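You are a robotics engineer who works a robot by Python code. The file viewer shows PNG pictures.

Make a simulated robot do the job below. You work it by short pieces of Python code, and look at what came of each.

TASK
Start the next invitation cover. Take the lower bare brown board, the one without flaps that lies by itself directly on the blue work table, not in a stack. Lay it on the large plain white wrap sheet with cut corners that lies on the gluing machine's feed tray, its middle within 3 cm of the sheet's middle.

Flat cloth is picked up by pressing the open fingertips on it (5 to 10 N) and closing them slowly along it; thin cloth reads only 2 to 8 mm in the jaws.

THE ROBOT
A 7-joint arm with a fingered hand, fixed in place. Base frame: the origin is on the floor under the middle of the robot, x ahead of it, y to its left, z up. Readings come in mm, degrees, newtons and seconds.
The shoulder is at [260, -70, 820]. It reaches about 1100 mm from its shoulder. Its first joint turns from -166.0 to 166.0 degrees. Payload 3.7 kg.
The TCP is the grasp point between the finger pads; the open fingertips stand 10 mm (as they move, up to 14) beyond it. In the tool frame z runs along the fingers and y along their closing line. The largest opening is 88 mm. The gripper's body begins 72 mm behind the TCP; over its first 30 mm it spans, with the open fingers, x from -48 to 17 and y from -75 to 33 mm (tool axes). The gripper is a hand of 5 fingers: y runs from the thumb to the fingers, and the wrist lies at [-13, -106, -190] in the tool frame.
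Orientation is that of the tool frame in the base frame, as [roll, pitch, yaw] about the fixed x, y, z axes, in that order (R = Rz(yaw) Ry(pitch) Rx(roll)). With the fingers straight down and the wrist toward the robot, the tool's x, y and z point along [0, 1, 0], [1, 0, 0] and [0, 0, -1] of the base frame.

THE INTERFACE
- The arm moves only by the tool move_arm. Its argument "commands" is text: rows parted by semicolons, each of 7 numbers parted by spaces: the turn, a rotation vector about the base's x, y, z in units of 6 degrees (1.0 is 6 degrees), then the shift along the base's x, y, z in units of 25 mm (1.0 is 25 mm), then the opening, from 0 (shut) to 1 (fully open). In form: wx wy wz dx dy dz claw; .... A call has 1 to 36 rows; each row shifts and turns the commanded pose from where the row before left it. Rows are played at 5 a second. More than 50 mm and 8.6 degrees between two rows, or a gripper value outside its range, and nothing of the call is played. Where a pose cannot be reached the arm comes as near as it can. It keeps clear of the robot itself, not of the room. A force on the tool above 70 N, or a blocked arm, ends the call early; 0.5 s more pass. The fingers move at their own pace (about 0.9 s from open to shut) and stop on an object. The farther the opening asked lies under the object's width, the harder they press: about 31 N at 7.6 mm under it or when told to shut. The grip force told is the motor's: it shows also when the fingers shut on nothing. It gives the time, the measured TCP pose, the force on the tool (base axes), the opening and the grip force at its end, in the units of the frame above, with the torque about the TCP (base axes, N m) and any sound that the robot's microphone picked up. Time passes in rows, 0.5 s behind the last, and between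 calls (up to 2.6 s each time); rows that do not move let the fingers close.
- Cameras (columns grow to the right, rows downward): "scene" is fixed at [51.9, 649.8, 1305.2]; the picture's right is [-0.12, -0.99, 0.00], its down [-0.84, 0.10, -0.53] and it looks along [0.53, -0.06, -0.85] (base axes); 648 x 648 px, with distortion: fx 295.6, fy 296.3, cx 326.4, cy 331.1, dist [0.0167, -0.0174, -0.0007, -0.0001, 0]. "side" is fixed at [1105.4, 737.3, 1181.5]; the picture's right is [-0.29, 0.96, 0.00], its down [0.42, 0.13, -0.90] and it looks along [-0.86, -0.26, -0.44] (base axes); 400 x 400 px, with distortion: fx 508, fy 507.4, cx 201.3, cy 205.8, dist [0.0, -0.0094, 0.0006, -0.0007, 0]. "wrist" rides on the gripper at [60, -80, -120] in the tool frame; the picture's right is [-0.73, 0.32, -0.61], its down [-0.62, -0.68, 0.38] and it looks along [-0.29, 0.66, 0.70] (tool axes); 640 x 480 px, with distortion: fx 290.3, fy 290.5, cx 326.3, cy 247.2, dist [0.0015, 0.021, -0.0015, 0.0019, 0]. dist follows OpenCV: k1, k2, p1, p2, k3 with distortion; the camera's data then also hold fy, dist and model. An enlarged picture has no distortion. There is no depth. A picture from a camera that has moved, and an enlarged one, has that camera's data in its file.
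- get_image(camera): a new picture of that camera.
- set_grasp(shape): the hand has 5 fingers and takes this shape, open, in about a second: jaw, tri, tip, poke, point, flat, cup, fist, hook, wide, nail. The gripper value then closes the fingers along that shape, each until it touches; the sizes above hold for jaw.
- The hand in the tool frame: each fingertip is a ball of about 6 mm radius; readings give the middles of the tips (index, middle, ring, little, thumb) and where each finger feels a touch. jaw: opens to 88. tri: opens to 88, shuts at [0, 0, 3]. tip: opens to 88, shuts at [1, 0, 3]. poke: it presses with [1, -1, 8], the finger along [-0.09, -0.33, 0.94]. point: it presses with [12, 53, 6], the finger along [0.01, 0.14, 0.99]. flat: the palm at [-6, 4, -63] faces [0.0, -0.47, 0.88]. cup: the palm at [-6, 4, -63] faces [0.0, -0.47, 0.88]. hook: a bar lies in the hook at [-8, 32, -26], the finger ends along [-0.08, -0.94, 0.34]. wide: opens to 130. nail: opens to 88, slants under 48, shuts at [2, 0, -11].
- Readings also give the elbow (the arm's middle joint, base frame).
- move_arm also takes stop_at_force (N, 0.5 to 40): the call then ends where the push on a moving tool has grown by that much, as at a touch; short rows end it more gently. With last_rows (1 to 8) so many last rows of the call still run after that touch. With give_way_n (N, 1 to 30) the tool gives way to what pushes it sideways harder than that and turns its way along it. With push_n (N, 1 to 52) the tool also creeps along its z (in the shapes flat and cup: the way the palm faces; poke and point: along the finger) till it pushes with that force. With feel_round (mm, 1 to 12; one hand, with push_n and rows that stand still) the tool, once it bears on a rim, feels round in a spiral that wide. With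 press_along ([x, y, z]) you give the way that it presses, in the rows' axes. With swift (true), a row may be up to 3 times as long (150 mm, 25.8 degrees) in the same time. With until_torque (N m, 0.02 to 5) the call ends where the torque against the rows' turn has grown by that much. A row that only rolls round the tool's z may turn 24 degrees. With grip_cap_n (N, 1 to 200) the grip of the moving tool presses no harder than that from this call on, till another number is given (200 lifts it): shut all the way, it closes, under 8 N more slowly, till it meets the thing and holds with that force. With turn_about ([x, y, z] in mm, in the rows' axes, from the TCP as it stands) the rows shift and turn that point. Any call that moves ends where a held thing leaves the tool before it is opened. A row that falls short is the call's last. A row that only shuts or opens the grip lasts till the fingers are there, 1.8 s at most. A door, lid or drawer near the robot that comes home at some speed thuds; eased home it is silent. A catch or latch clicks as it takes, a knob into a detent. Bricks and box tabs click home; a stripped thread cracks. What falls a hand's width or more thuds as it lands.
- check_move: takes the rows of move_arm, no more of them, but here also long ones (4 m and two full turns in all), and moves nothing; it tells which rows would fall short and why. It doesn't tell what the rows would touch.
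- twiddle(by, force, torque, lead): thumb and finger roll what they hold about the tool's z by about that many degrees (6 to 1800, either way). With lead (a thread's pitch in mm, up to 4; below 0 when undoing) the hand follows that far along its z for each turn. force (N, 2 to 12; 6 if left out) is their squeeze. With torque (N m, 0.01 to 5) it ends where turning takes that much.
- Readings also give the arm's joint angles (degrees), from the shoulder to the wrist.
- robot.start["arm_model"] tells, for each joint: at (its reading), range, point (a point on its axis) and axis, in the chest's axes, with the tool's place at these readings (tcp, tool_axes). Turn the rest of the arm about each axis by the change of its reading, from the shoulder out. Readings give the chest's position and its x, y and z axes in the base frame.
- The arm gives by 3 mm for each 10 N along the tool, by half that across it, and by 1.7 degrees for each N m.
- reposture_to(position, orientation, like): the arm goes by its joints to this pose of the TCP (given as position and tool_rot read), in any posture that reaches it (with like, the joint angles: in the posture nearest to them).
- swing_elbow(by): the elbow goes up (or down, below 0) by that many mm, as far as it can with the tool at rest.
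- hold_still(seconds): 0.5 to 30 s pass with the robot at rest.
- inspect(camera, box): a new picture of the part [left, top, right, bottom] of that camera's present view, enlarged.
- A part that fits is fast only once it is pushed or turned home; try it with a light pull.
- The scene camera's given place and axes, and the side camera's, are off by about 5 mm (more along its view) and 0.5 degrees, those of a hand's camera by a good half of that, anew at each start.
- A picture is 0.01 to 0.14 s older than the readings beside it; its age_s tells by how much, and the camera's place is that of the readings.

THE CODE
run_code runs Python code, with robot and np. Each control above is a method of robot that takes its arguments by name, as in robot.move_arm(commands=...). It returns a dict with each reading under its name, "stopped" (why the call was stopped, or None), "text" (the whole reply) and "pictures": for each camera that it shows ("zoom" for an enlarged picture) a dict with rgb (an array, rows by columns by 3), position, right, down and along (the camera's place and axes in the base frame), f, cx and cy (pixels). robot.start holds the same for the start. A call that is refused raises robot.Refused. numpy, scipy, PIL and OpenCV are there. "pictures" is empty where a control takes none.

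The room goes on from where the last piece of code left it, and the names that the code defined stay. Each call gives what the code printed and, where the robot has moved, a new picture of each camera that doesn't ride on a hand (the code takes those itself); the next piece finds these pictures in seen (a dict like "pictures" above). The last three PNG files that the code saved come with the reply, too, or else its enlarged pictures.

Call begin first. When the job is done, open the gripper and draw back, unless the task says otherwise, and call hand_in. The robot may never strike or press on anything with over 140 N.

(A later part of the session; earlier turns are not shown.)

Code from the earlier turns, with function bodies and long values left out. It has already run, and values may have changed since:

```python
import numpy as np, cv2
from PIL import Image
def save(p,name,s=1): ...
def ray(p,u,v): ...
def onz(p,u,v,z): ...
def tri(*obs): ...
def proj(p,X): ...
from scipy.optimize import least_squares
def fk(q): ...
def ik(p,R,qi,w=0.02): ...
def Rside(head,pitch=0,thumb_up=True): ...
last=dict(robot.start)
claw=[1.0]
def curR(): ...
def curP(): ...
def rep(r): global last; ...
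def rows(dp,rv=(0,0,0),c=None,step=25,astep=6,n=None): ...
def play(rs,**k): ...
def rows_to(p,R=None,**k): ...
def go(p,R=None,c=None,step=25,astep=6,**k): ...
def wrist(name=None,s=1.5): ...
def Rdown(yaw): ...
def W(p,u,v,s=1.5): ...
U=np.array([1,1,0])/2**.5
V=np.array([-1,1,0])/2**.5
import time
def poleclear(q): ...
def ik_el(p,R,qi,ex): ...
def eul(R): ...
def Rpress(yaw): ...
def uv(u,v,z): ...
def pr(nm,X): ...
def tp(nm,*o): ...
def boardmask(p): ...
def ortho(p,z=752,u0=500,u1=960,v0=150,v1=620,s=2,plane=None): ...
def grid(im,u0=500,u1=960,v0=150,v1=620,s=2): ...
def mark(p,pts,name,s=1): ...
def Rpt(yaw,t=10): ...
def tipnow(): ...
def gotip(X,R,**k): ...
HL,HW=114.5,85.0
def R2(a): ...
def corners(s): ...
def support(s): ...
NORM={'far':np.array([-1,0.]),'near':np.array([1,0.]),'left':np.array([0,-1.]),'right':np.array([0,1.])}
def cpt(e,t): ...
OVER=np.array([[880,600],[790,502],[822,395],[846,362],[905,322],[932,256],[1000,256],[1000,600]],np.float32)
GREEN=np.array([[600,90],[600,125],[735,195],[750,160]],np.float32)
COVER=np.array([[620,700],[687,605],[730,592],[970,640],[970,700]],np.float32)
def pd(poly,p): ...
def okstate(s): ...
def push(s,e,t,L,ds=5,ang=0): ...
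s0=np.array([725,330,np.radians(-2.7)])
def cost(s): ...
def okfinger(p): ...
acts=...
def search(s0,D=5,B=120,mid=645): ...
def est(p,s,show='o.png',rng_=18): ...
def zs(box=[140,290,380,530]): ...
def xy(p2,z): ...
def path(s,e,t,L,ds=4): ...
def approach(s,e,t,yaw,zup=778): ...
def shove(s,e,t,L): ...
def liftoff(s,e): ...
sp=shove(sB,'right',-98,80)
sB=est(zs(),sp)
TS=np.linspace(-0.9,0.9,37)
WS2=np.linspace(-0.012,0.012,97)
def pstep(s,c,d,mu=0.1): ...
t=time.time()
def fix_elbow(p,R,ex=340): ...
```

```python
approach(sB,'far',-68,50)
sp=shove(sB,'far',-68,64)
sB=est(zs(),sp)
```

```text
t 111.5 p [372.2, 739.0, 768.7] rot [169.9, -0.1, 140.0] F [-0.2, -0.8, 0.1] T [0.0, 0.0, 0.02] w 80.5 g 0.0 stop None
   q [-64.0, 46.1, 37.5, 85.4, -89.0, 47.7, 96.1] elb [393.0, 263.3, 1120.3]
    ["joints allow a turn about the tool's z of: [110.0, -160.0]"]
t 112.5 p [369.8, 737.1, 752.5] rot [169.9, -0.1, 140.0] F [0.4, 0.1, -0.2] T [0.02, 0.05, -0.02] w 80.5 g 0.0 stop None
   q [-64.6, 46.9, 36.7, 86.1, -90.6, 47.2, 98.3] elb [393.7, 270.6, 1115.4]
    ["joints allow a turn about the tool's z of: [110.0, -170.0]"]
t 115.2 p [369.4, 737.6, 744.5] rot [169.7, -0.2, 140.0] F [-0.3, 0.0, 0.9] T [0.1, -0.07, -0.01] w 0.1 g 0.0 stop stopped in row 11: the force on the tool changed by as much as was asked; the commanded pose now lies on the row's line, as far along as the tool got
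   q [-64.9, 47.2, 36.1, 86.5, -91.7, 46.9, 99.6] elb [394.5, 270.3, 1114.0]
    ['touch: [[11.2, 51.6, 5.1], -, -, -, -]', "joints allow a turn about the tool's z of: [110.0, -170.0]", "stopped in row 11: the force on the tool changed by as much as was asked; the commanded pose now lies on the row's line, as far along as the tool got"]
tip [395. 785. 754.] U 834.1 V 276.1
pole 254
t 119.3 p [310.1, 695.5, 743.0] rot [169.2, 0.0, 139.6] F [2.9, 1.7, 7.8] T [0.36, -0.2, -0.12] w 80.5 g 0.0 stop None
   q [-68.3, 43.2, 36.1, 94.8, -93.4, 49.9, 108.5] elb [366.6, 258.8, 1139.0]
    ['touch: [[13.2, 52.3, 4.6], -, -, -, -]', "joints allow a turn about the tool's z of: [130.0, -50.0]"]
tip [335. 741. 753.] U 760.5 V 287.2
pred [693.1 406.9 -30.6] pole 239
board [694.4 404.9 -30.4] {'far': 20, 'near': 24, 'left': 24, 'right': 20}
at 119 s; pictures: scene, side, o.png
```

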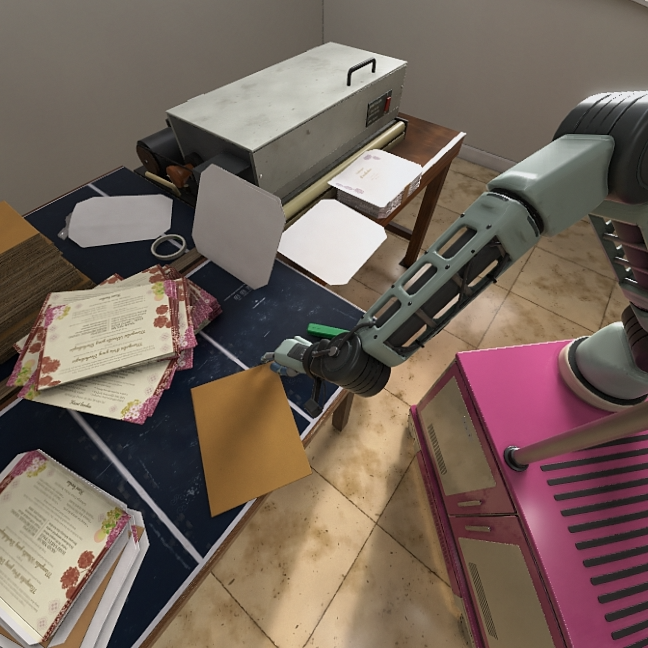

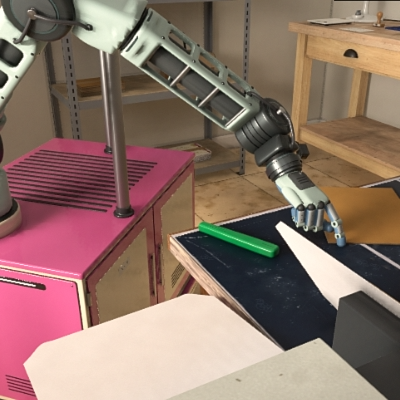

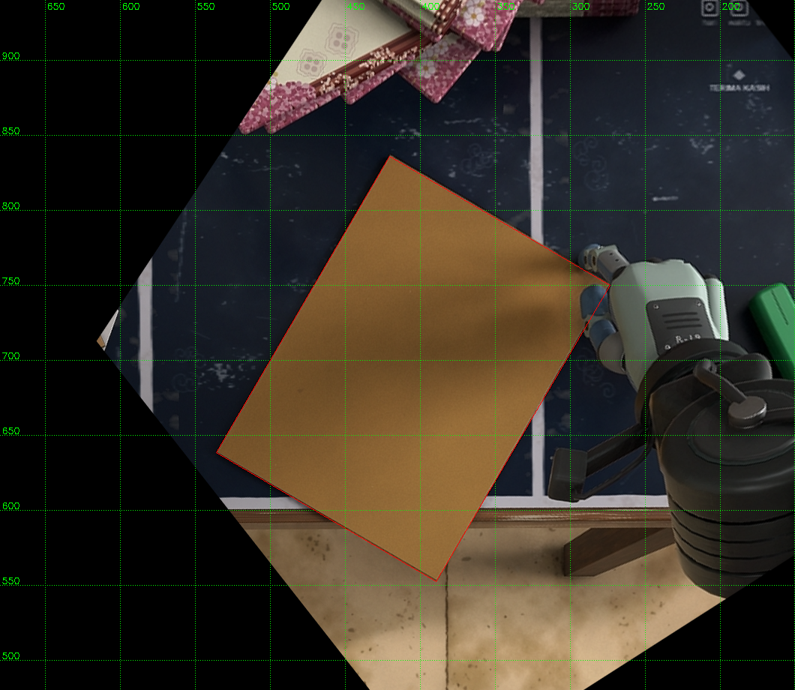

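```python
sp=shove(sB,'far',-68,48); liftoff(sp,'far')
sB=est(zs(),sp)
search(sB,D=3,B=40)
```

```text
t 122.3 p [268.3, 670.9, 743.5] rot [169.5, 0.1, 139.6] F [3.2, 1.3, 5.8] T [0.22, -0.12, -0.1] w 0.1 g 0.0 stop None
   q [-71.0, 41.4, 36.7, 98.7, -92.8, 52.4, 112.5] elb [346.0, 255.1, 1149.4]
    ['touch: [[11.8, 53.3, 3.4], -, -, -, -]', "joints allow a turn about the tool's z of: [150.0, -50.0]"]
tip [294. 719. 754.] U 716.1 V 300.7
pred [665.2 428.1 -39.3] pole 225
t 124.2 p [273.5, 671.0, 769.6] rot [170.2, 0.1, 139.9] F [0.2, 0.4, 0.2] T [0.02, 0.01, -0.02] w 80.4 g 0.0 stop None
   q [-69.8, 39.5, 37.7, 97.7, -89.4, 52.1, 108.1] elb [349.2, 242.0, 1159.4]
    ["joints allow a turn about the tool's z of: [150.0, -240.0]"]
board [667.6 426.3 -39. ] {'far': 23, 'near': 19, 'left': 23, 'right': 23}
0
   90 [('far', -72, 64, [634.0, 460.0, -52.0])]
   95 [('near', 72, 144, [721.0, 336.0, -69.0])]
   99 [('near', 72, 128, [717.0, 348.0, -66.0])]
1
   8 [('near', 72, 112, [713.0, 359.0, -63.0]), ('left', 100, 128, [638.0, 344.0, -92.0])]
   13 [('near', 72, 112, [713.0, 359.0, -63.0]), ('left', 100, 112, [647.0, 345.0, -88.0])]
   18 [('near', 72, 144, [721.0, 336.0, -69.0]), ('left', 100, 96, [662.0, 330.0, -90.0])]
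2
   1 [('near', 72, 128, [717.0, 348.0, -66.0]), ('left', 100, 16, [708.0, 344.0, -69.0]), ('left', 50, 96, [631.0, 333.0, -90.0])]
   1 [('near', 72, 144, [721.0, 336.0, -69.0]), ('left', 100, 96, [662.0, 330.0, -90.0]), ('left', 0, 32, [630.0, 330.0, -90.0])]
   7 [('far', -72, 32, [650.0, 443.0, -45.0]), ('near', 72, 112, [689.0, 375.0, -71.0]), ('left', 100, 96, [633.0, 368.0, -93.0])]
at 124 s; pictures: scene, side, o.png
```

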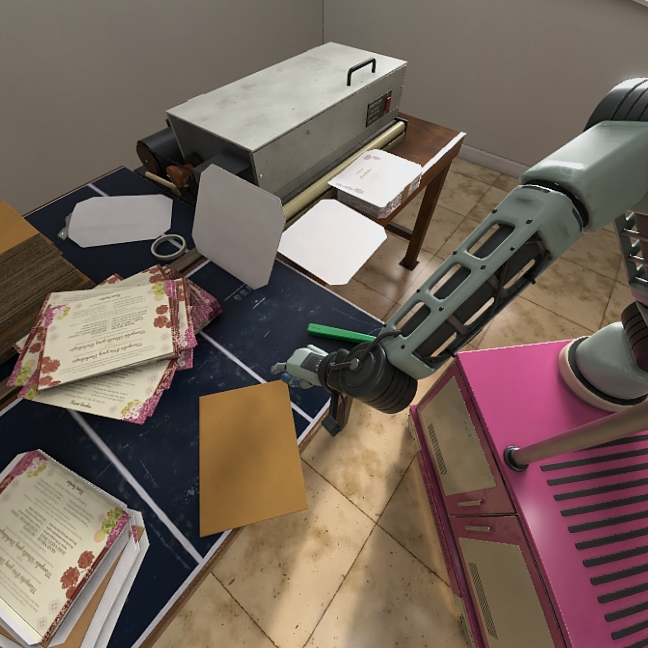

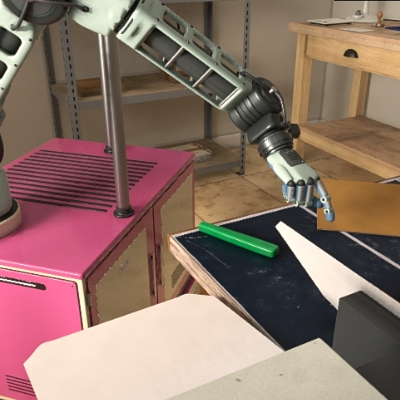

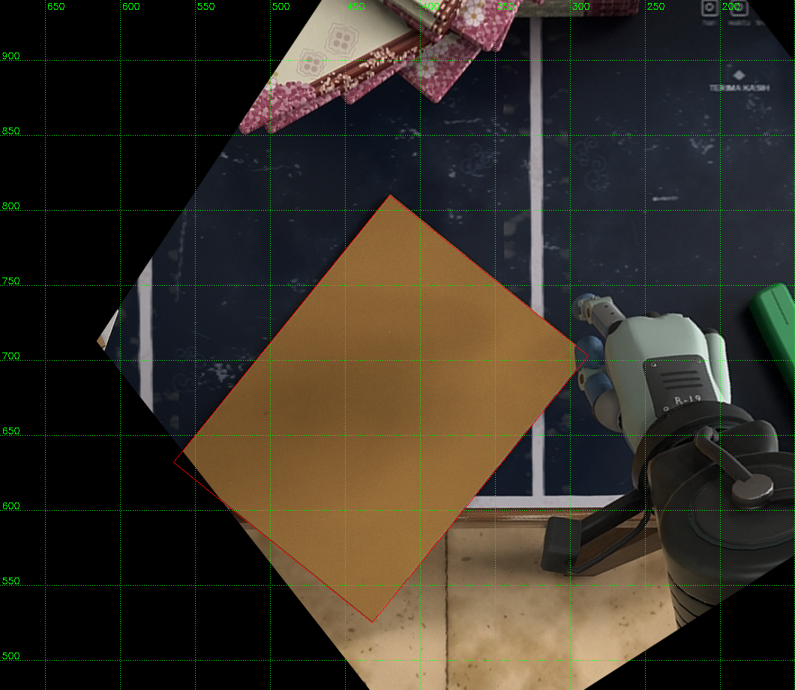

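```python
gotip(uv(670,420,810),Rpt(70),step=18); print('pole',poleclear(last['joint angles']))
if poleclear(last['joint angles'])>170:
    gotip(uv(620,540,810),Rpt(85),step=18); print('pole',poleclear(last['joint angles']))
```

```text
t 126.0 p [170.5, 716.1, 802.1] rot [169.9, 0.3, 159.6] F [0.0, 0.2, 0.9] T [-0.01, -0.02, 0.02] w 80.4 g 0.1 stop None
   q [-73.8, 42.0, 42.0, 90.1, -88.8, 45.4, 91.8] elb [325.4, 259.8, 1142.3]
    ["joints allow a turn about the tool's z of: [130.0, -170.0]"]
pole 207
t 127.8 p [65.1, 768.3, 797.5] rot [170.0, 0.2, 175.1] F [-0.3, 0.0, -0.3] T [-0.01, 0.0, 0.02] w 80.4 g 0.1 stop None
   q [-80.1, 50.5, 45.9, 77.2, -86.9, 41.9, 75.1] elb [297.2, 310.3, 1093.2]
    ["joints allow a turn about the tool's z of: [90.0, -120.0]"]
pole 181
at 128 s; pictures: scene, side
```

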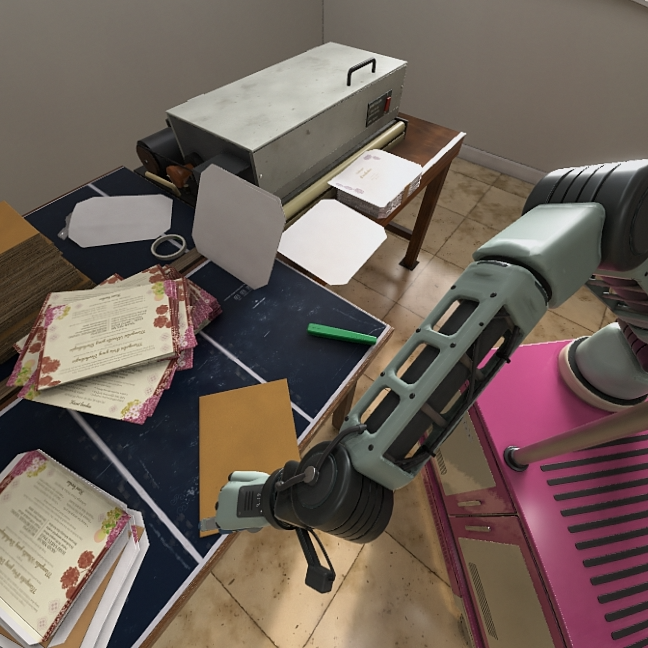

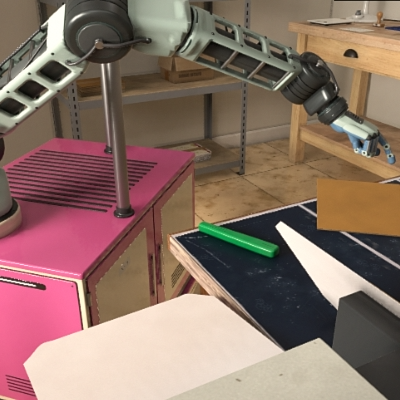

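```python
approach(sB,'near',68,85)
if 752.5<tipnow()[2]<756.5:
    sp=shove(sB,'near',68,112); liftoff(sp,'near')
    sB=est(zs(),sp)
    search(sB,D=2,B=40)
```

```text
t 128.6 p [43.9, 776.8, 768.2] rot [170.1, -0.5, 175.0] F [0.2, -0.1, 1.4] T [0.0, 0.0, 0.0] w 80.4 g 0.0 stop None
   q [-82.2, 53.5, 45.4, 75.5, -89.7, 42.1, 78.0] elb [282.3, 323.1, 1073.8]
    ["joints allow a turn about the tool's z of: [80.0, -110.0]"]
t 129.6 p [43.2, 772.2, 755.4] rot [169.4, 0.0, 175.0] F [-0.7, 0.6, -0.1] T [0.0, 0.0, 0.03] w 80.4 g 0.1 stop None
   q [-82.9, 53.7, 44.0, 76.9, -92.2, 41.4, 81.1] elb [278.6, 324.1, 1071.8]
    ["joints allow a turn about the tool's z of: [80.0, -120.0]"]
t 132.7 p [43.8, 772.2, 744.2] rot [169.3, 0.0, 175.1] F [-0.1, -0.3, 1.3] T [0.08, 0.0, 0.04] w 0.0 g 0.1 stop stopped in row 12: the force on the tool changed by as much as was asked; the commanded pose now lies on the row's line, as far along as the tool got
   q [-83.0, 54.1, 43.3, 77.4, -93.5, 40.8, 82.6] elb [277.4, 326.0, 1066.7]
    ['touch: [[12.2, 52.2, 3.6], -, -, -, -]', "joints allow a turn about the tool's z of: [80.0, -120.0]", "stopped in row 12: the force on the tool changed by as much as was asked; the commanded pose now lies on the row's line, as far along as the tool got"]
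tip [ 36. 825. 754.] U 609.5 V 558.0
pole 168
t 139.3 p [167.9, 803.9, 744.6] rot [169.3, 0.0, 175.1] F [-0.3, 0.5, 2.0] T [0.07, -0.01, 0.06] w 0.0 g 0.1 stop None
   q [-73.8, 54.6, 42.6, 76.0, -89.8, 33.3, 72.6] elb [344.7, 324.1, 1063.4]
    ['touch: [[11.8, 52.9, 4.4], -, -, -, -]', "joints allow a turn about the tool's z of: [90.0, -100.0]"]
tip [160. 857. 755.] U 719.8 V 492.9
pred [715.9 357.6 -61.9] pole 215
t 141.0 p [161.6, 806.3, 770.2] rot [169.4, 0.0, 175.0] F [-0.9, 0.3, -0.2] T [-0.02, -0.01, 0.0] w 0.0 g 0.1 stop None
   q [-74.0, 53.6, 44.0, 74.2, -85.9, 35.2, 68.5] elb [340.9, 316.2, 1070.3]
    ["joints allow a turn about the tool's z of: [90.0, -100.0]"]
board [717.  355.5 -62.8] {'far': 22, 'near': 2, 'left': 16, 'right': 0}
0
   9 [('left', 100, 128, [642.0, 341.0, -92.0])]
   16 [('left', 100, 112, [652.0, 341.0, -88.0])]
   29 [('left', 100, 96, [661.0, 342.0, -84.0])]
1
   3 [('left', 100, 80, [671.0, 342.0, -81.0]), ('left', 50, 48, [632.0, 341.0, -91.0])]
   4 [('left', 100, 64, [680.0, 343.0, -77.0]), ('left', 50, 64, [629.0, 339.0, -91.0])]
   6 [('left', 100, 112, [652.0, 341.0, -88.0]), ('left', 0, 16, [636.0, 341.0, -88.0])]
at 141 s; pictures: scene, side, o.png
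```

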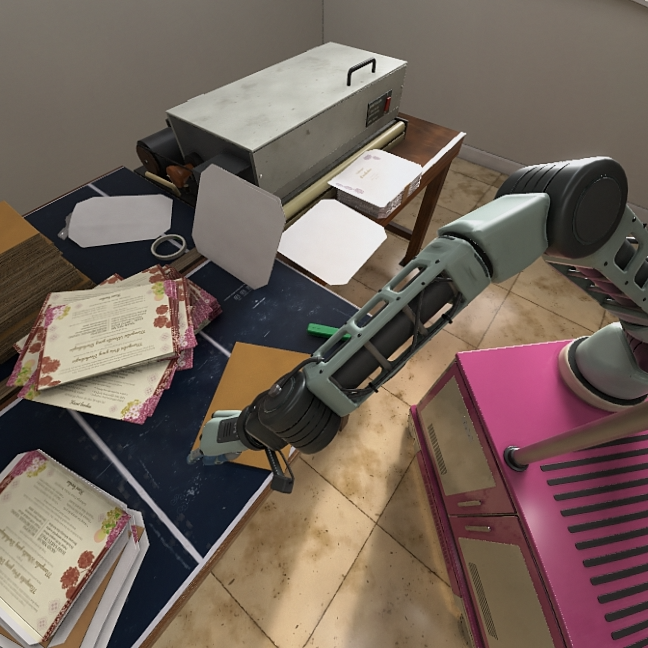

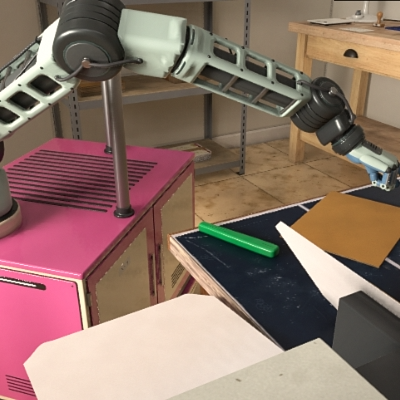

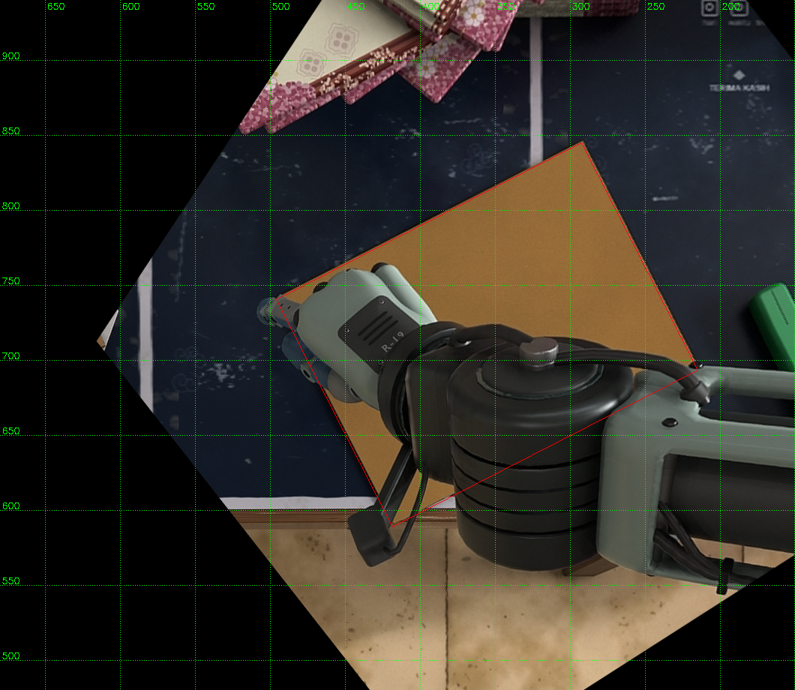

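```python
gotip(uv(700,370,790),Rpt(50),step=15)
gotip(uv(780,310,785),Rpt(45),step=15)
sB=est(zs(),sB)
approach(sB,'left',98,45)
if 752.5<tipnow()[2]<756.5:
    sp=shove(sB,'left',98,76)
    sB=est(zs(),sp)
```

```text
t 143.1 p [209.6, 708.5, 782.6] rot [170.2, 0.2, 140.1] F [0.9, 0.1, 0.7] T [-0.01, -0.02, 0.0] w 0.0 g 0.1 stop None
   q [-77.5, 43.0, 36.7, 88.4, -84.9, 56.7, 104.1] elb [312.2, 266.8, 1139.2]
    ["joints allow a turn about the tool's z of: [120.0, -190.0]"]
t 144.9 p [304.9, 727.0, 773.9] rot [170.5, 0.1, 135.3] F [0.4, 0.3, 0.2] T [0.02, 0.03, 0.04] w 0.0 g 0.0 stop None
   q [-72.2, 44.2, 34.0, 85.9, -84.0, 53.6, 101.6] elb [343.0, 268.1, 1133.5]
    ["joints allow a turn about the tool's z of: [110.0, -180.0]"]
board [717.9 354.4 -63. ] {'far': 0, 'near': 24, 'left': 24, 'right': 8}
t 146.3 p [350.4, 773.5, 768.5] rot [169.6, -0.2, 134.6] F [-0.3, -0.4, -0.1] T [0.01, -0.03, -0.01] w 0.0 g 0.1 stop None
   q [-70.9, 49.7, 33.7, 76.0, -84.2, 52.8, 95.3] elb [363.1, 293.0, 1094.2]
    ["joints allow a turn about the tool's z of: [80.0, -140.0]"]
t 147.3 p [351.6, 775.4, 753.2] rot [170.0, 0.3, 135.2] F [0.3, -0.3, -0.7] T [0.01, 0.0, -0.01] w 0.0 g 0.1 stop None
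   q [-71.0, 50.7, 33.2, 76.0, -84.7, 52.0, 95.5] elb [363.0, 300.6, 1088.0]
    ["joints allow a turn about the tool's z of: [80.0, -140.0]"]
t 150.4 p [350.7, 776.7, 744.8] rot [169.9, 0.2, 135.2] F [0.8, 0.6, 1.3] T [0.11, -0.09, 0.02] w 0.0 g 0.1 stop stopped in row 12: the force on the tool changed by as much as was asked; the commanded pose now lies on the row's line, as far along as the tool got
   q [-71.5, 51.3, 32.7, 76.1, -85.4, 51.7, 96.5] elb [363.2, 301.8, 1085.1]
    ['touch: [[11.9, 52.9, 3.9], -, -, -, -]', "joints allow a turn about the tool's z of: [80.0, -140.0]", "stopped in row 12: the force on the tool changed by as much as was asked; the commanded pose now lies on the row's line, as far along as the tool got"]
tip [378. 822. 754.] U 848.9 V 314.0
pole 228
t 155.3 p [339.5, 690.1, 744.7] rot [169.4, 0.2, 135.2] F [0.7, 2.4, 5.7] T [0.25, -0.17, 0.01] w 0.0 g 0.1 stop None
   q [-69.7, 41.8, 31.2, 94.8, -90.1, 49.0, 109.7] elb [358.4, 254.1, 1142.2]
    ['touch: [[12.3, 52.6, 3.2], -, -, -, -]', "joints allow a turn about the tool's z of: [130.0, -50.0]"]
tip [367. 736. 755.] U 779.6 V 260.7
pred [673.1 341.6 -79.9] pole 234
board [676.1 339.1 -79.6] {'far': 1, 'near': 24, 'left': 21, 'right': 21}
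at 155 s; pictures: scene, side, o.png
```

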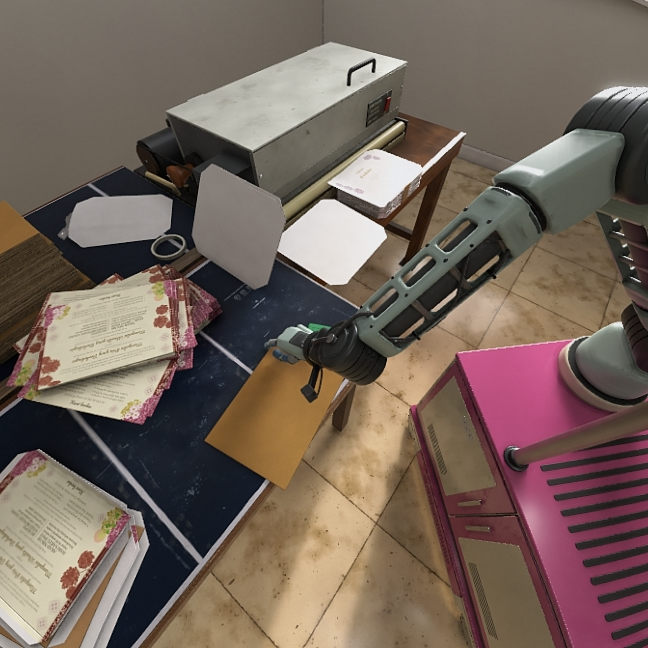

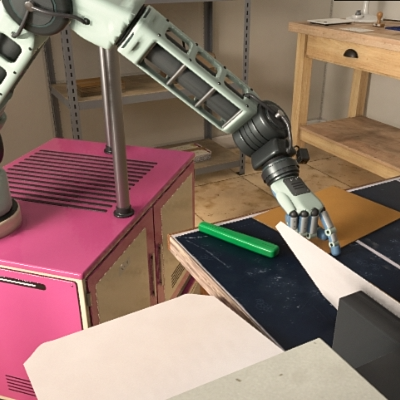

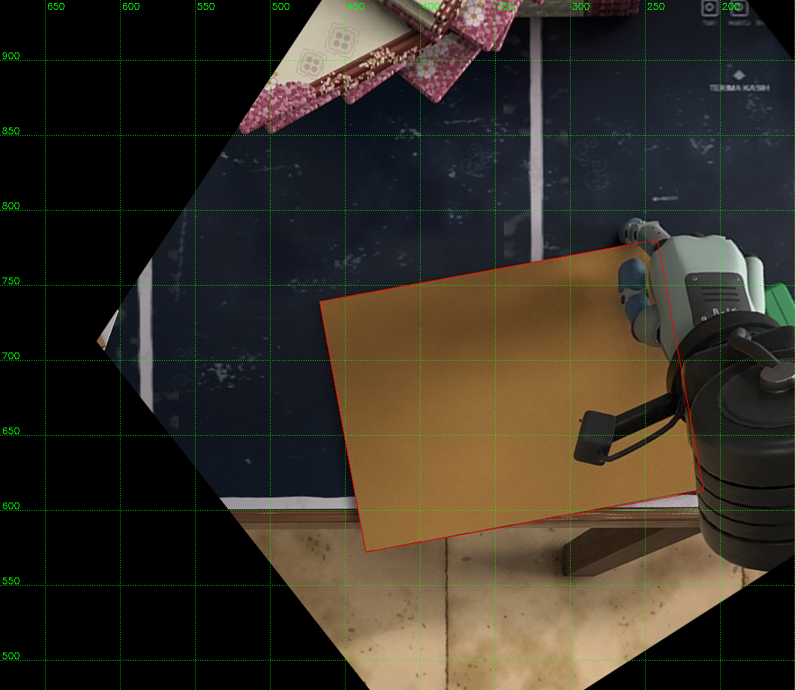

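```python
liftoff(sB,'left'); sB=est(zs(),sB)
best=min(((abs(np.degrees(x[2])+90)*2+abs(x[0]-636),t,L) for t in range(20,80,5) for L in range(32,68,4) for x in [path(sB,'left',t,L)[1]]))
print(best); _,t,L=best
approach(sB,'left',t,45)
if 752.5<tipnow()[2]<756.5:
    sp=shove(sB,'left',t,L); liftoff(sp,'left')
    gotip(uv(640,200,900),Rpt(45,0),step=18)
    sB=est(zs(),sp)
```

```text
t 157.2 p [341.9, 695.3, 767.9] rot [170.0, 0.3, 135.1] F [0.4, 0.2, 0.3] T [0.0, 0.03, 0.0] w 0.0 g 0.0 stop None
   q [-68.9, 40.8, 32.2, 92.7, -86.3, 49.4, 104.9] elb [358.0, 250.5, 1151.1]
    ["joints allow a turn about the tool's z of: [120.0, -230.0]"]
board [674.8 339.2 -80.1] {'far': 13, 'near': 24, 'left': 22, 'right': 19}
(np.float64(2.013502812508648), 50, 48)
t 158.1 p [305.1, 722.1, 767.2] rot [170.1, -0.4, 135.2] F [0.9, -0.4, -0.4] T [-0.03, -0.02, -0.01] w 0.0 g 0.0 stop None
   q [-72.7, 43.7, 32.5, 87.4, -84.7, 52.3, 103.7] elb [340.9, 268.3, 1130.3]
    ["joints allow a turn about the tool's z of: [110.0, -190.0]"]
t 159.2 p [305.7, 724.0, 755.9] rot [169.9, 0.0, 134.7] F [0.0, 0.0, -0.3] T [-0.02, -0.02, 0.01] w 0.0 g 0.1 stop None
   q [-73.4, 44.6, 31.7, 87.4, -85.8, 52.5, 105.1] elb [341.5, 274.5, 1130.5]
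    ["joints allow a turn about the tool's z of: [120.0, -190.0]"]
t 162.1 p [305.8, 722.4, 745.2] rot [169.8, -0.1, 134.7] F [-0.4, 0.7, 1.3] T [0.06, -0.01, 0.0] w 0.0 g 0.2 stop stopped in row 12: the force on the tool changed by as much as was asked; the commanded pose now lies on the row's line, as far along as the tool got
   q [-73.7, 45.2, 31.1, 87.7, -86.8, 52.1, 106.4] elb [338.2, 279.3, 1122.4]
    ['touch: [[12.2, 52.8, 3.8], -, -, -, -]', "joints allow a turn about the tool's z of: [120.0, -190.0]", "stopped in row 12: the force on the tool changed by as much as was asked; the commanded pose now lies on the row's line, as far along as the tool got"]
tip [334. 768. 755.] U 778.8 V 306.9
pole 217
t 165.4 p [284.1, 672.7, 743.7] rot [169.1, -0.2, 134.7] F [1.4, 2.9, 6.4] T [0.27, -0.19, 0.04] w 0.0 g 0.1 stop None
   q [-74.5, 40.4, 30.8, 97.6, -89.2, 52.0, 114.5] elb [326.9, 254.9, 1154.5]
    ['touch: [[11.7, 53.3, 2.9], -, -, -, -]', "joints allow a turn about the tool's z of: [140.0, -50.0]"]
tip [313. 719. 754.] U 729.6 V 287.3
pred [636.3 338.1 -90.8] pole 211
t 167.3 p [288.8, 676.6, 765.8] rot [169.9, -0.1, 134.6] F [-0.7, 0.4, 0.4] T [-0.01, -0.01, 0.03] w 80.6 g 0.1 stop None
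   q [-73.4, 39.1, 31.7, 95.8, -85.8, 52.1, 109.9] elb [335.0, 244.6, 1159.6]
    ["joints allow a turn about the tool's z of: [140.0, -240.0]"]
t 170.1 p [283.7, 547.3, 902.6] rot [180.0, 0.3, 135.2] F [-0.7, 0.5, -0.2] T [-0.02, 0.03, 0.01] w 80.6 g 0.1 stop None
   q [-60.0, 18.1, 42.3, 105.6, -57.1, 51.4, 87.1] elb [322.9, 95.3, 1253.2]
    ["joints allow a turn about the tool's z of: [140.0, -230.0]"]
board [639.2 336.6 -89.4] {'far': 24, 'near': 24, 'left': 24, 'right': 24}
at 170 s; pictures: scene, side, o.png
```

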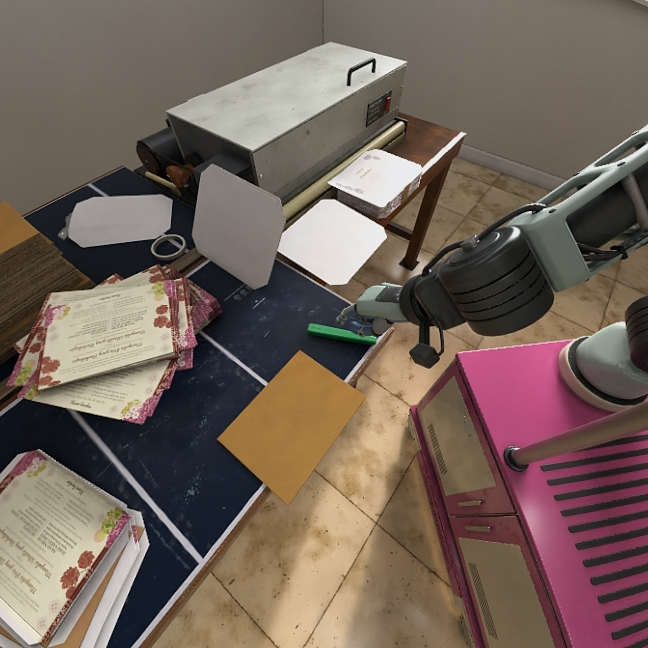

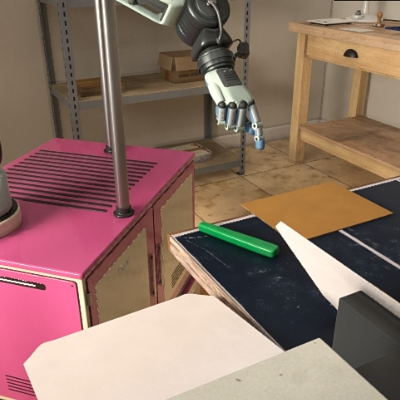

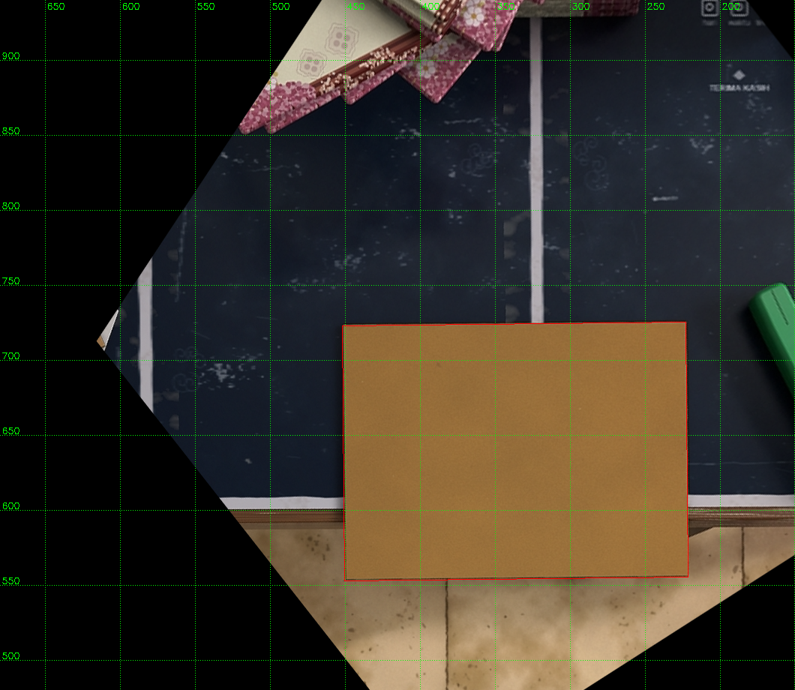

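```python
go([480,400,900],Rdown(45),step=25)
r=rep(robot.set_grasp(shape='jaw')); claw[0]=1
go(uv(650,-170,800),Rpt(45,40),step=18)
w=wrist('wa.png')
print(robot.check_move(commands='; '.join(rows([0,0,-115],step=12)))['text'])
```

```text
t 173.0 p [478.8, 401.5, 897.7] rot [179.9, 0.3, 135.2] F [0.2, 0.4, -0.4] T [-0.03, -0.01, -0.03] w 80.6 g 0.0 stop None
   q [-34.3, 1.2, 34.6, 123.2, -36.2, 25.5, 52.2] elb [282.1, -26.4, 1287.6]
    ["joints allow a turn about the tool's z of: [190.0, 0.0]"]
t 173.9 p [478.7, 401.5, 897.8] rot [179.9, 0.3, 135.2] F [0.2, 0.1, 0.3] T [0.01, 0.0, -0.01] w 78.6 g 0.1 stop None
   q [-34.3, 1.2, 34.6, 123.2, -36.1, 25.5, 52.2] elb [282.1, -26.4, 1287.6]
t 176.2 p [567.1, 348.1, 812.3] rot [145.6, -0.4, 135.0] F [0.2, -0.1, 0.0] T [0.01, 0.0, -0.03] w 84.6 g 0.0 stop None
   q [-27.5, 11.4, 31.5, 146.7, -160.9, 50.4, 166.4] elb [363.3, 6.7, 1269.4]
    ['out of reach, approached as far as the arm can: row 8 (row 8: joint 4 at its end (1 is at the shoulder); short by 3.0 mm and 1.0 degrees)', "joints allow a turn about the tool's z of: [60.0, 0.0]"]
would fall short: row 2, 4, 6, 8 (row 2: joint 4 at its end (1 is at the shoulder); short by 12.0 mm and 0.0 degrees; no clear posture reaches the last pose from here; it does with the tool turned by [-11.0, 11.0, 0.0] degrees about the base axes)
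fingertips at the last pose, as now bent (base frame): [[592.0, 382.0, 724.0], [604.0, 372.0, 723.0], [612.0, 361.0, 726.0], [612.0, 343.0, 735.0], [538.0, 320.0, 668.0]]
at 176 s; pictures: scene, side, wa.png
```

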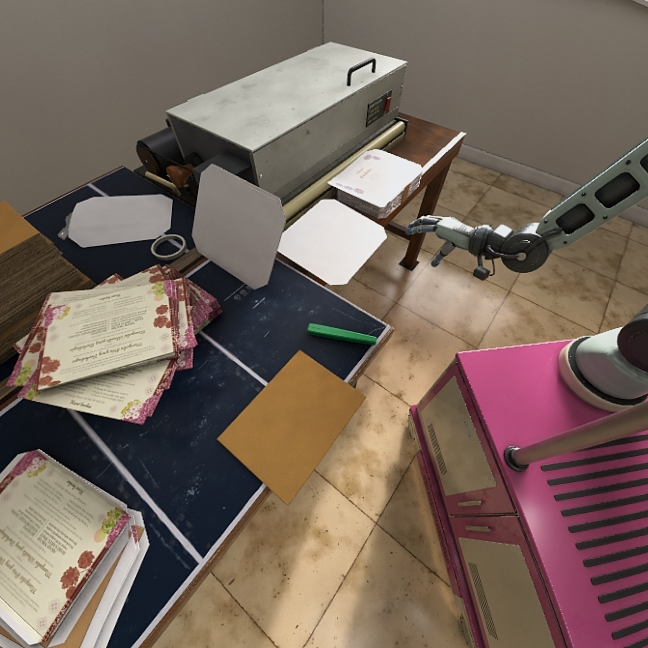

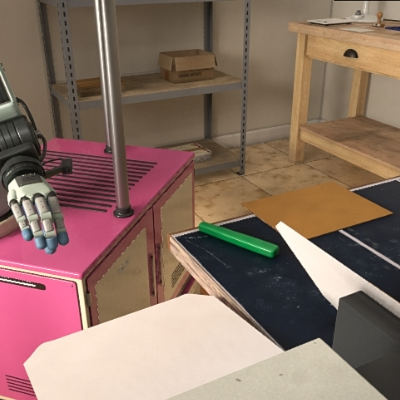

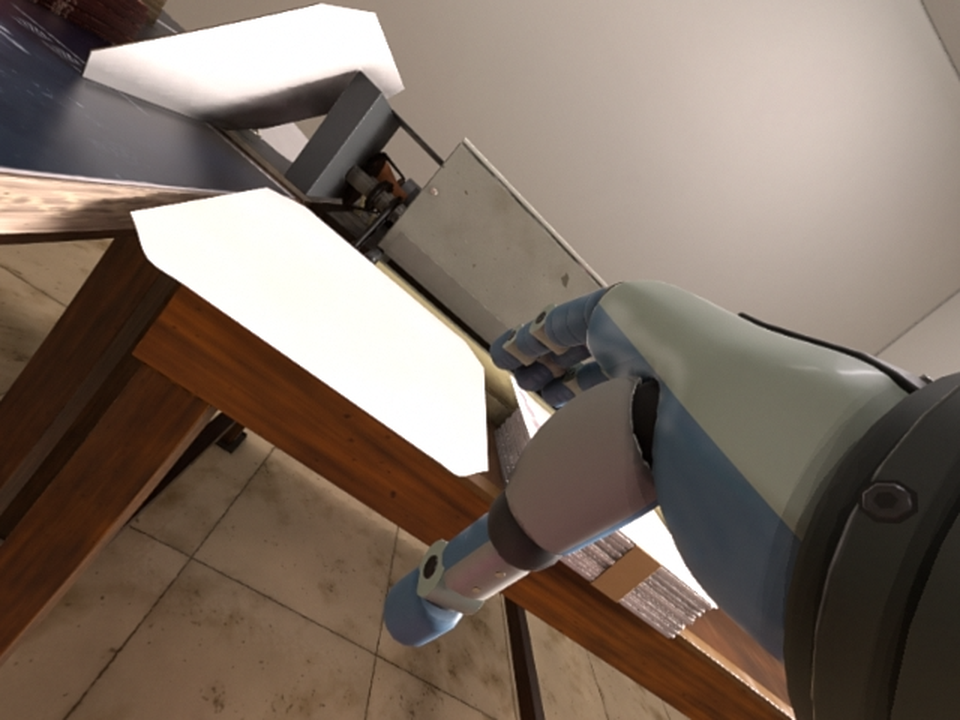

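```python
wlow1=w
rs=rows_to([690,270,810],Rpt(75,35),step=18)
print(robot.check_move(commands='; '.join(rs+rows([0,0,-140],step=15)))['text'])
play(rs)
w=wrist('wa.png')
```

```text
every row is in reach
fingertips at the last pose, as now bent (base frame): [[695.0, 311.0, 696.0], [711.0, 309.0, 696.0], [723.0, 304.0, 699.0], [732.0, 288.0, 708.0], [680.0, 231.0, 640.0]]
t 179.5 p [689.7, 271.7, 810.3] rot [144.6, 0.0, 165.0] F [-0.1, 0.2, 0.0] T [0.0, -0.04, 0.01] w 84.6 g 0.1 stop None
   q [41.5, 65.1, 89.4, 133.8, -158.9, 13.9, 91.4] elb [607.2, -318.6, 1016.4]
    ["joints allow a turn about the tool's z of: [130.0, -270.0]"]
at 179 s; pictures: scene, side, wa.png
```

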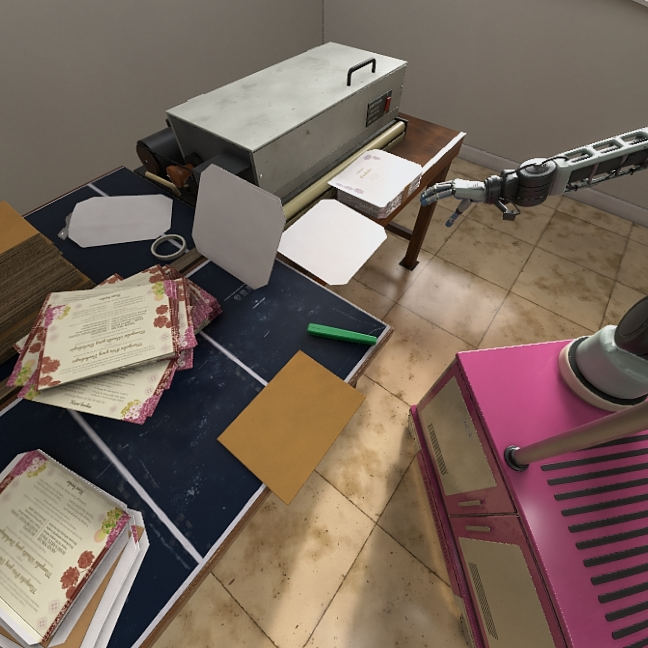

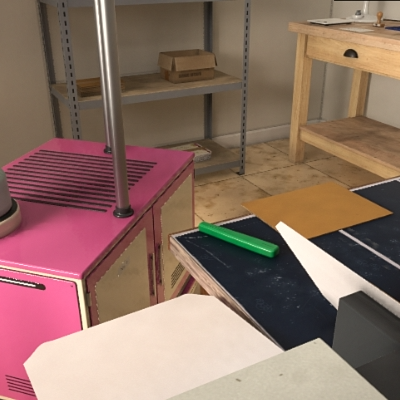

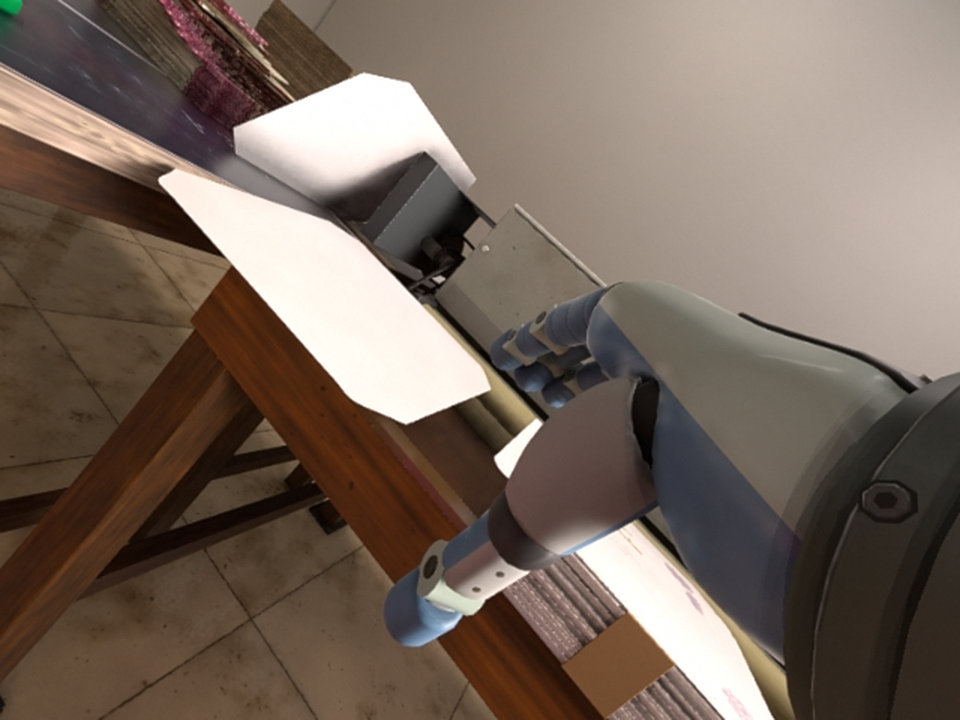

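```python
wlow2=w
play(rows([0,0,-130],step=12),stop_at_force=5)
wlow3=wrist('wa.png')
r=robot.inspect(camera='wrist',box=[100,20,420,260]); save(r['pictures']['zoom'],'z.png',1.5)
```

```text
t 185.7 p [691.2, 268.9, 682.0] rot [144.5, 0.0, 164.8] F [0.0, -0.2, -0.4] T [-0.01, 0.02, 0.03] w 84.6 g 0.2 stop None
   q [39.7, 89.4, 82.7, 134.6, -151.8, 23.1, 61.1] elb [645.6, -336.8, 819.6]
    ["joints allow a turn about the tool's z of: [130.0, -280.0]"]
at 186 s; pictures: scene, side, wa.png, z.png
```

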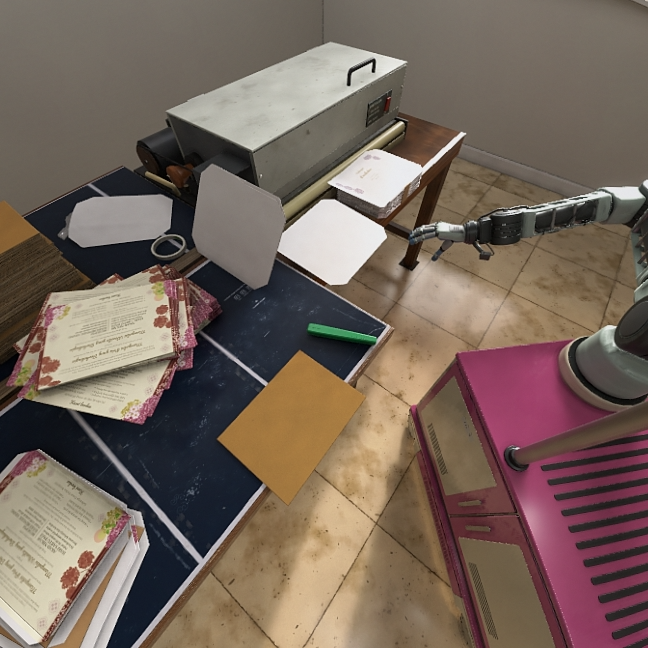

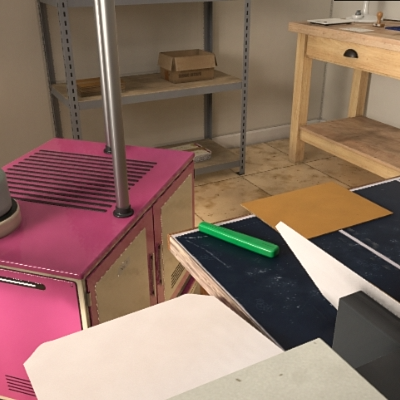

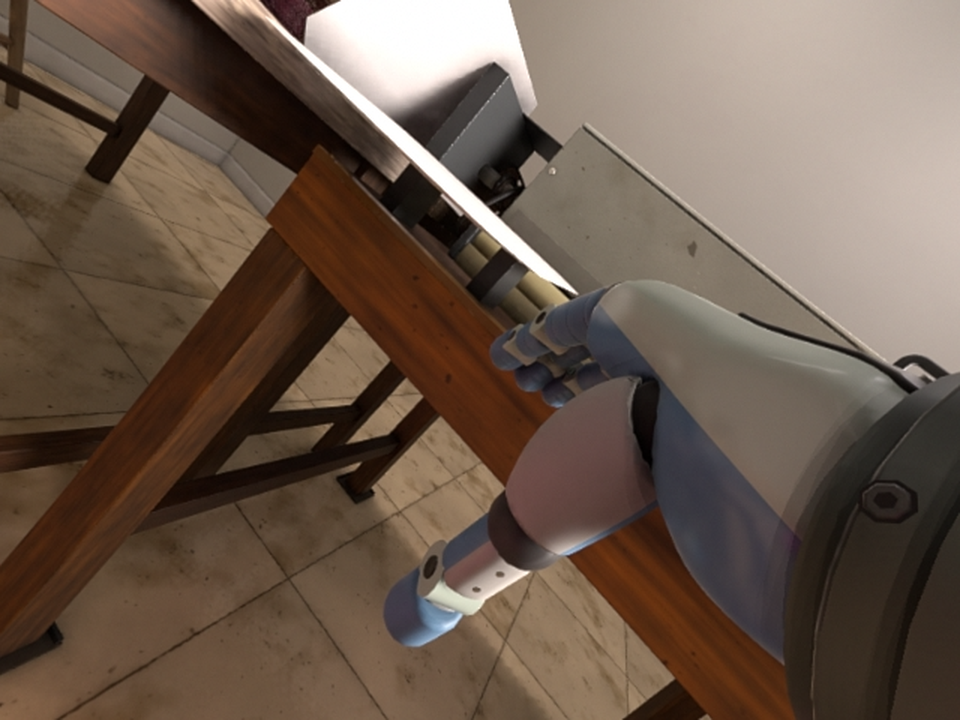

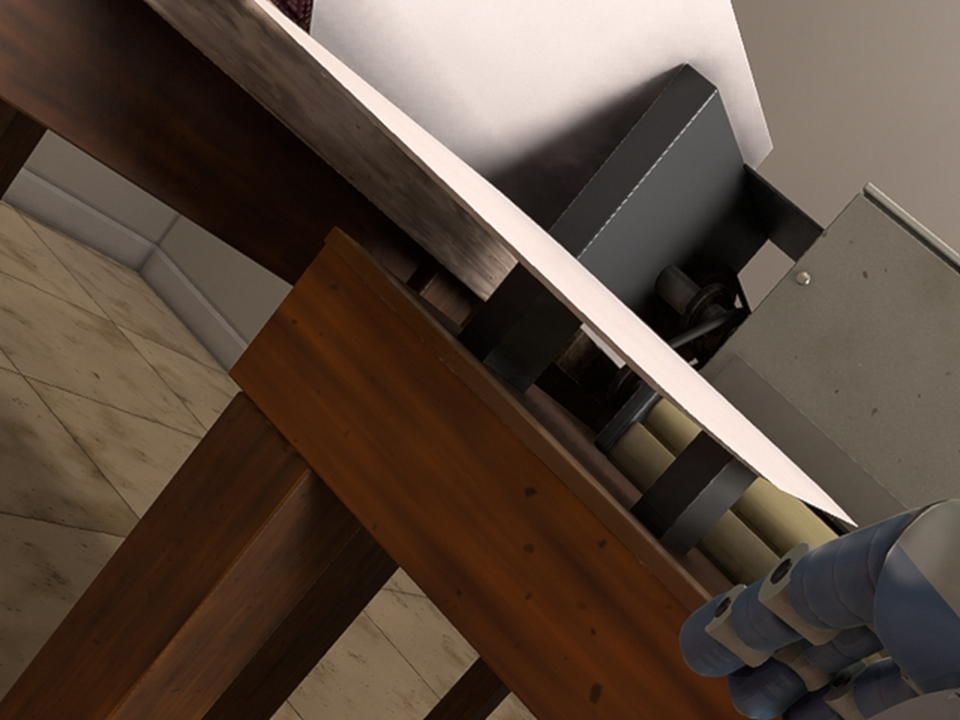

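```python
play(rows([0,0,-30],step=10),stop_at_force=5)
r=robot.inspect(camera='wrist',box=[120,0,440,240]); zlow=r['pictures']['zoom']; save(zlow,'z.png',1.5); print(zlow['position'])
play(rows([0,0,200],step=20))
```

```text
t 187.4 p [691.0, 269.9, 649.7] rot [144.5, 0.0, 164.9] F [0.0, 0.7, 0.0] T [0.01, 0.01, -0.02] w 84.6 g 0.2 stop None
   q [40.1, 95.7, 81.4, 134.0, -150.3, 24.7, 53.5] elb [639.8, -335.5, 767.2]
    ["joints allow a turn about the tool's z of: [130.0, -280.0]"]
[596.7 156.1 702. ]
t 189.9 p [688.9, 272.0, 850.8] rot [144.5, 0.0, 164.8] F [0.2, -0.8, 0.0] T [0.0, 0.0, 0.01] w 84.6 g 0.1 stop None
   q [42.0, 71.7, 99.0, 132.4, -122.4, 19.5, 55.0] elb [615.1, -332.8, 972.7]
    ["joints allow a turn about the tool's z of: [130.0, -280.0]"]
at 190 s; pictures: scene, side, z.png
```

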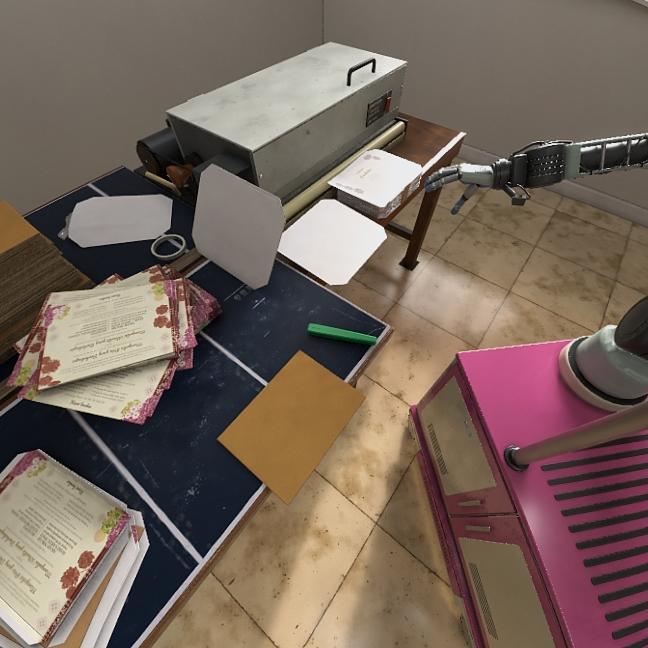

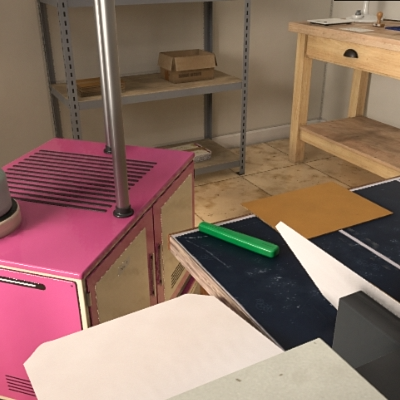

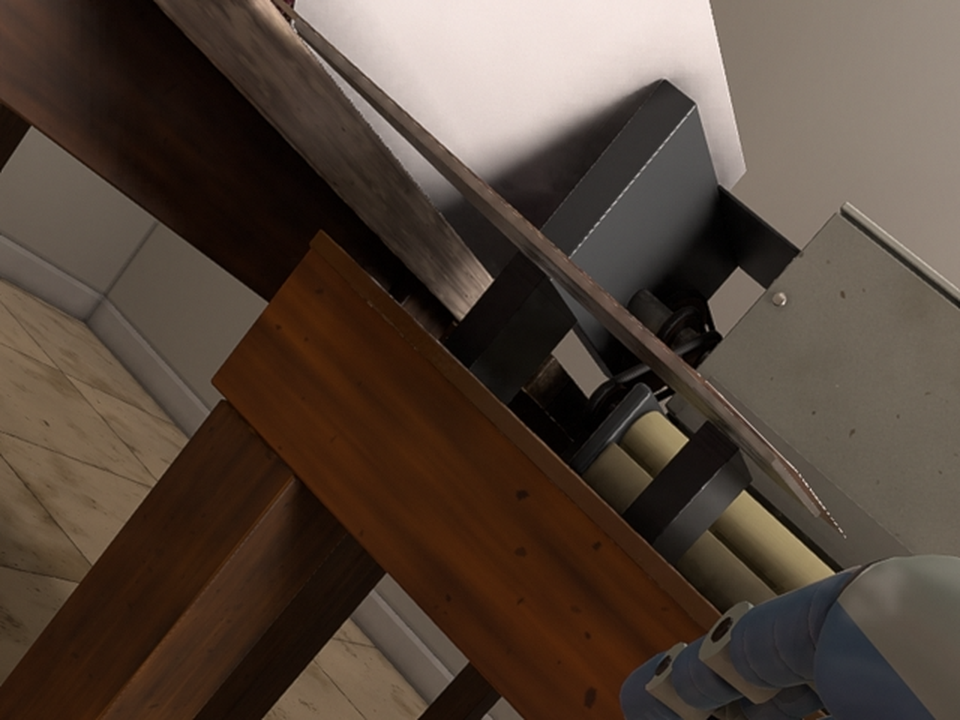

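```python
play(rows([0,0,150],step=20))
qc=np.array(last['joint angles'])
seed=np.array([-29,25,35,122,-130,40,-49.])
for p,h,pi,ex in [((600,420,1000),48,0,400),((450,480,950),46,0,380),((150,625,850),45,0,340),((166,643,751),45,0,340),((610,470,745),48,-7,450),((610,470,745),48,-7,520)]:
    q,e=ik_el(np.array(p),Rside(h,pi),seed,ex); print(p,q.round(0),round(e,1),fk(q)[2][3].round(0),poleclear(q))
q,e=ik_el(np.array((600,420,1000)),Rside(48,0),seed,400)
for t in np.linspace(0,1,9):
    p,R,pts=fk(qc+(q-qc)*t); print(p.round(0),pts[5].round(0),pts[3].round(0))
```

```text
t 192.3 p [689.7, 271.7, 997.9] rot [144.5, 0.0, 164.8] F [-0.8, 0.0, -0.4] T [0.02, 0.02, 0.01] w 84.6 g 0.1 stop None
   q [57.6, 28.9, 98.2, 122.5, -104.1, -18.8, 65.5] elb [411.7, -232.5, 1231.4]
    ["joints allow a turn about the tool's z of: [50.0, -140.0]"]
(600, 420, 1000) [ 25.  18.  98. 122. -84.  30. -97.] 0.0 [ 400.  -91. 1266.] 341
(450, 480, 950) [-14.  16.  79. 124. -90.  46. -73.] 0.0 [3.800e+02 1.000e+00 1.267e+03] 222
(150, 625, 850) [ -72.   51.   66.   99. -100.   89.  -60.] 0.0 [ 340.  297. 1099.] 191
(166, 643, 751) [ -74.   58.   59.   99. -107.   86.  -54.] 0.0 [ 340.  330. 1049.] 213
(610, 470, 745) [ -44.   32.   22.  130. -154.   45.  -22.] 0.0 [ 450.  136. 1195.] 321
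(610, 470, 745) [ -28.   38.   41.  130. -148.   51.  -36.] 0.0 [ 520.  100. 1170.] 341
[ 689.  271. 1000.] [ 650.   78. 1093.] [ 413. -234. 1231.]
[692. 292. 990.] [ 635.  110. 1095.] [ 418. -215. 1237.]
[692. 312. 985.] [ 617.  141. 1097.] [ 421. -196. 1242.]
[689. 331. 984.] [ 597.  171. 1099.] [ 422. -176. 1246.]
[682. 349. 986.] [ 574.  198. 1101.] [ 421. -158. 1251.]
[669. 367. 990.] [ 550.  224. 1102.] [ 418. -140. 1255.]
[651. 385. 995.] [ 523.  248. 1104.] [ 414. -122. 1259.]
[628. 403. 998.] [ 494.  269. 1105.] [ 408. -106. 1263.]
[ 600.  420. 1000.] [ 464.  287. 1106.] [ 400.  -91. 1266.]
at 192 s; pictures: scene, side
```

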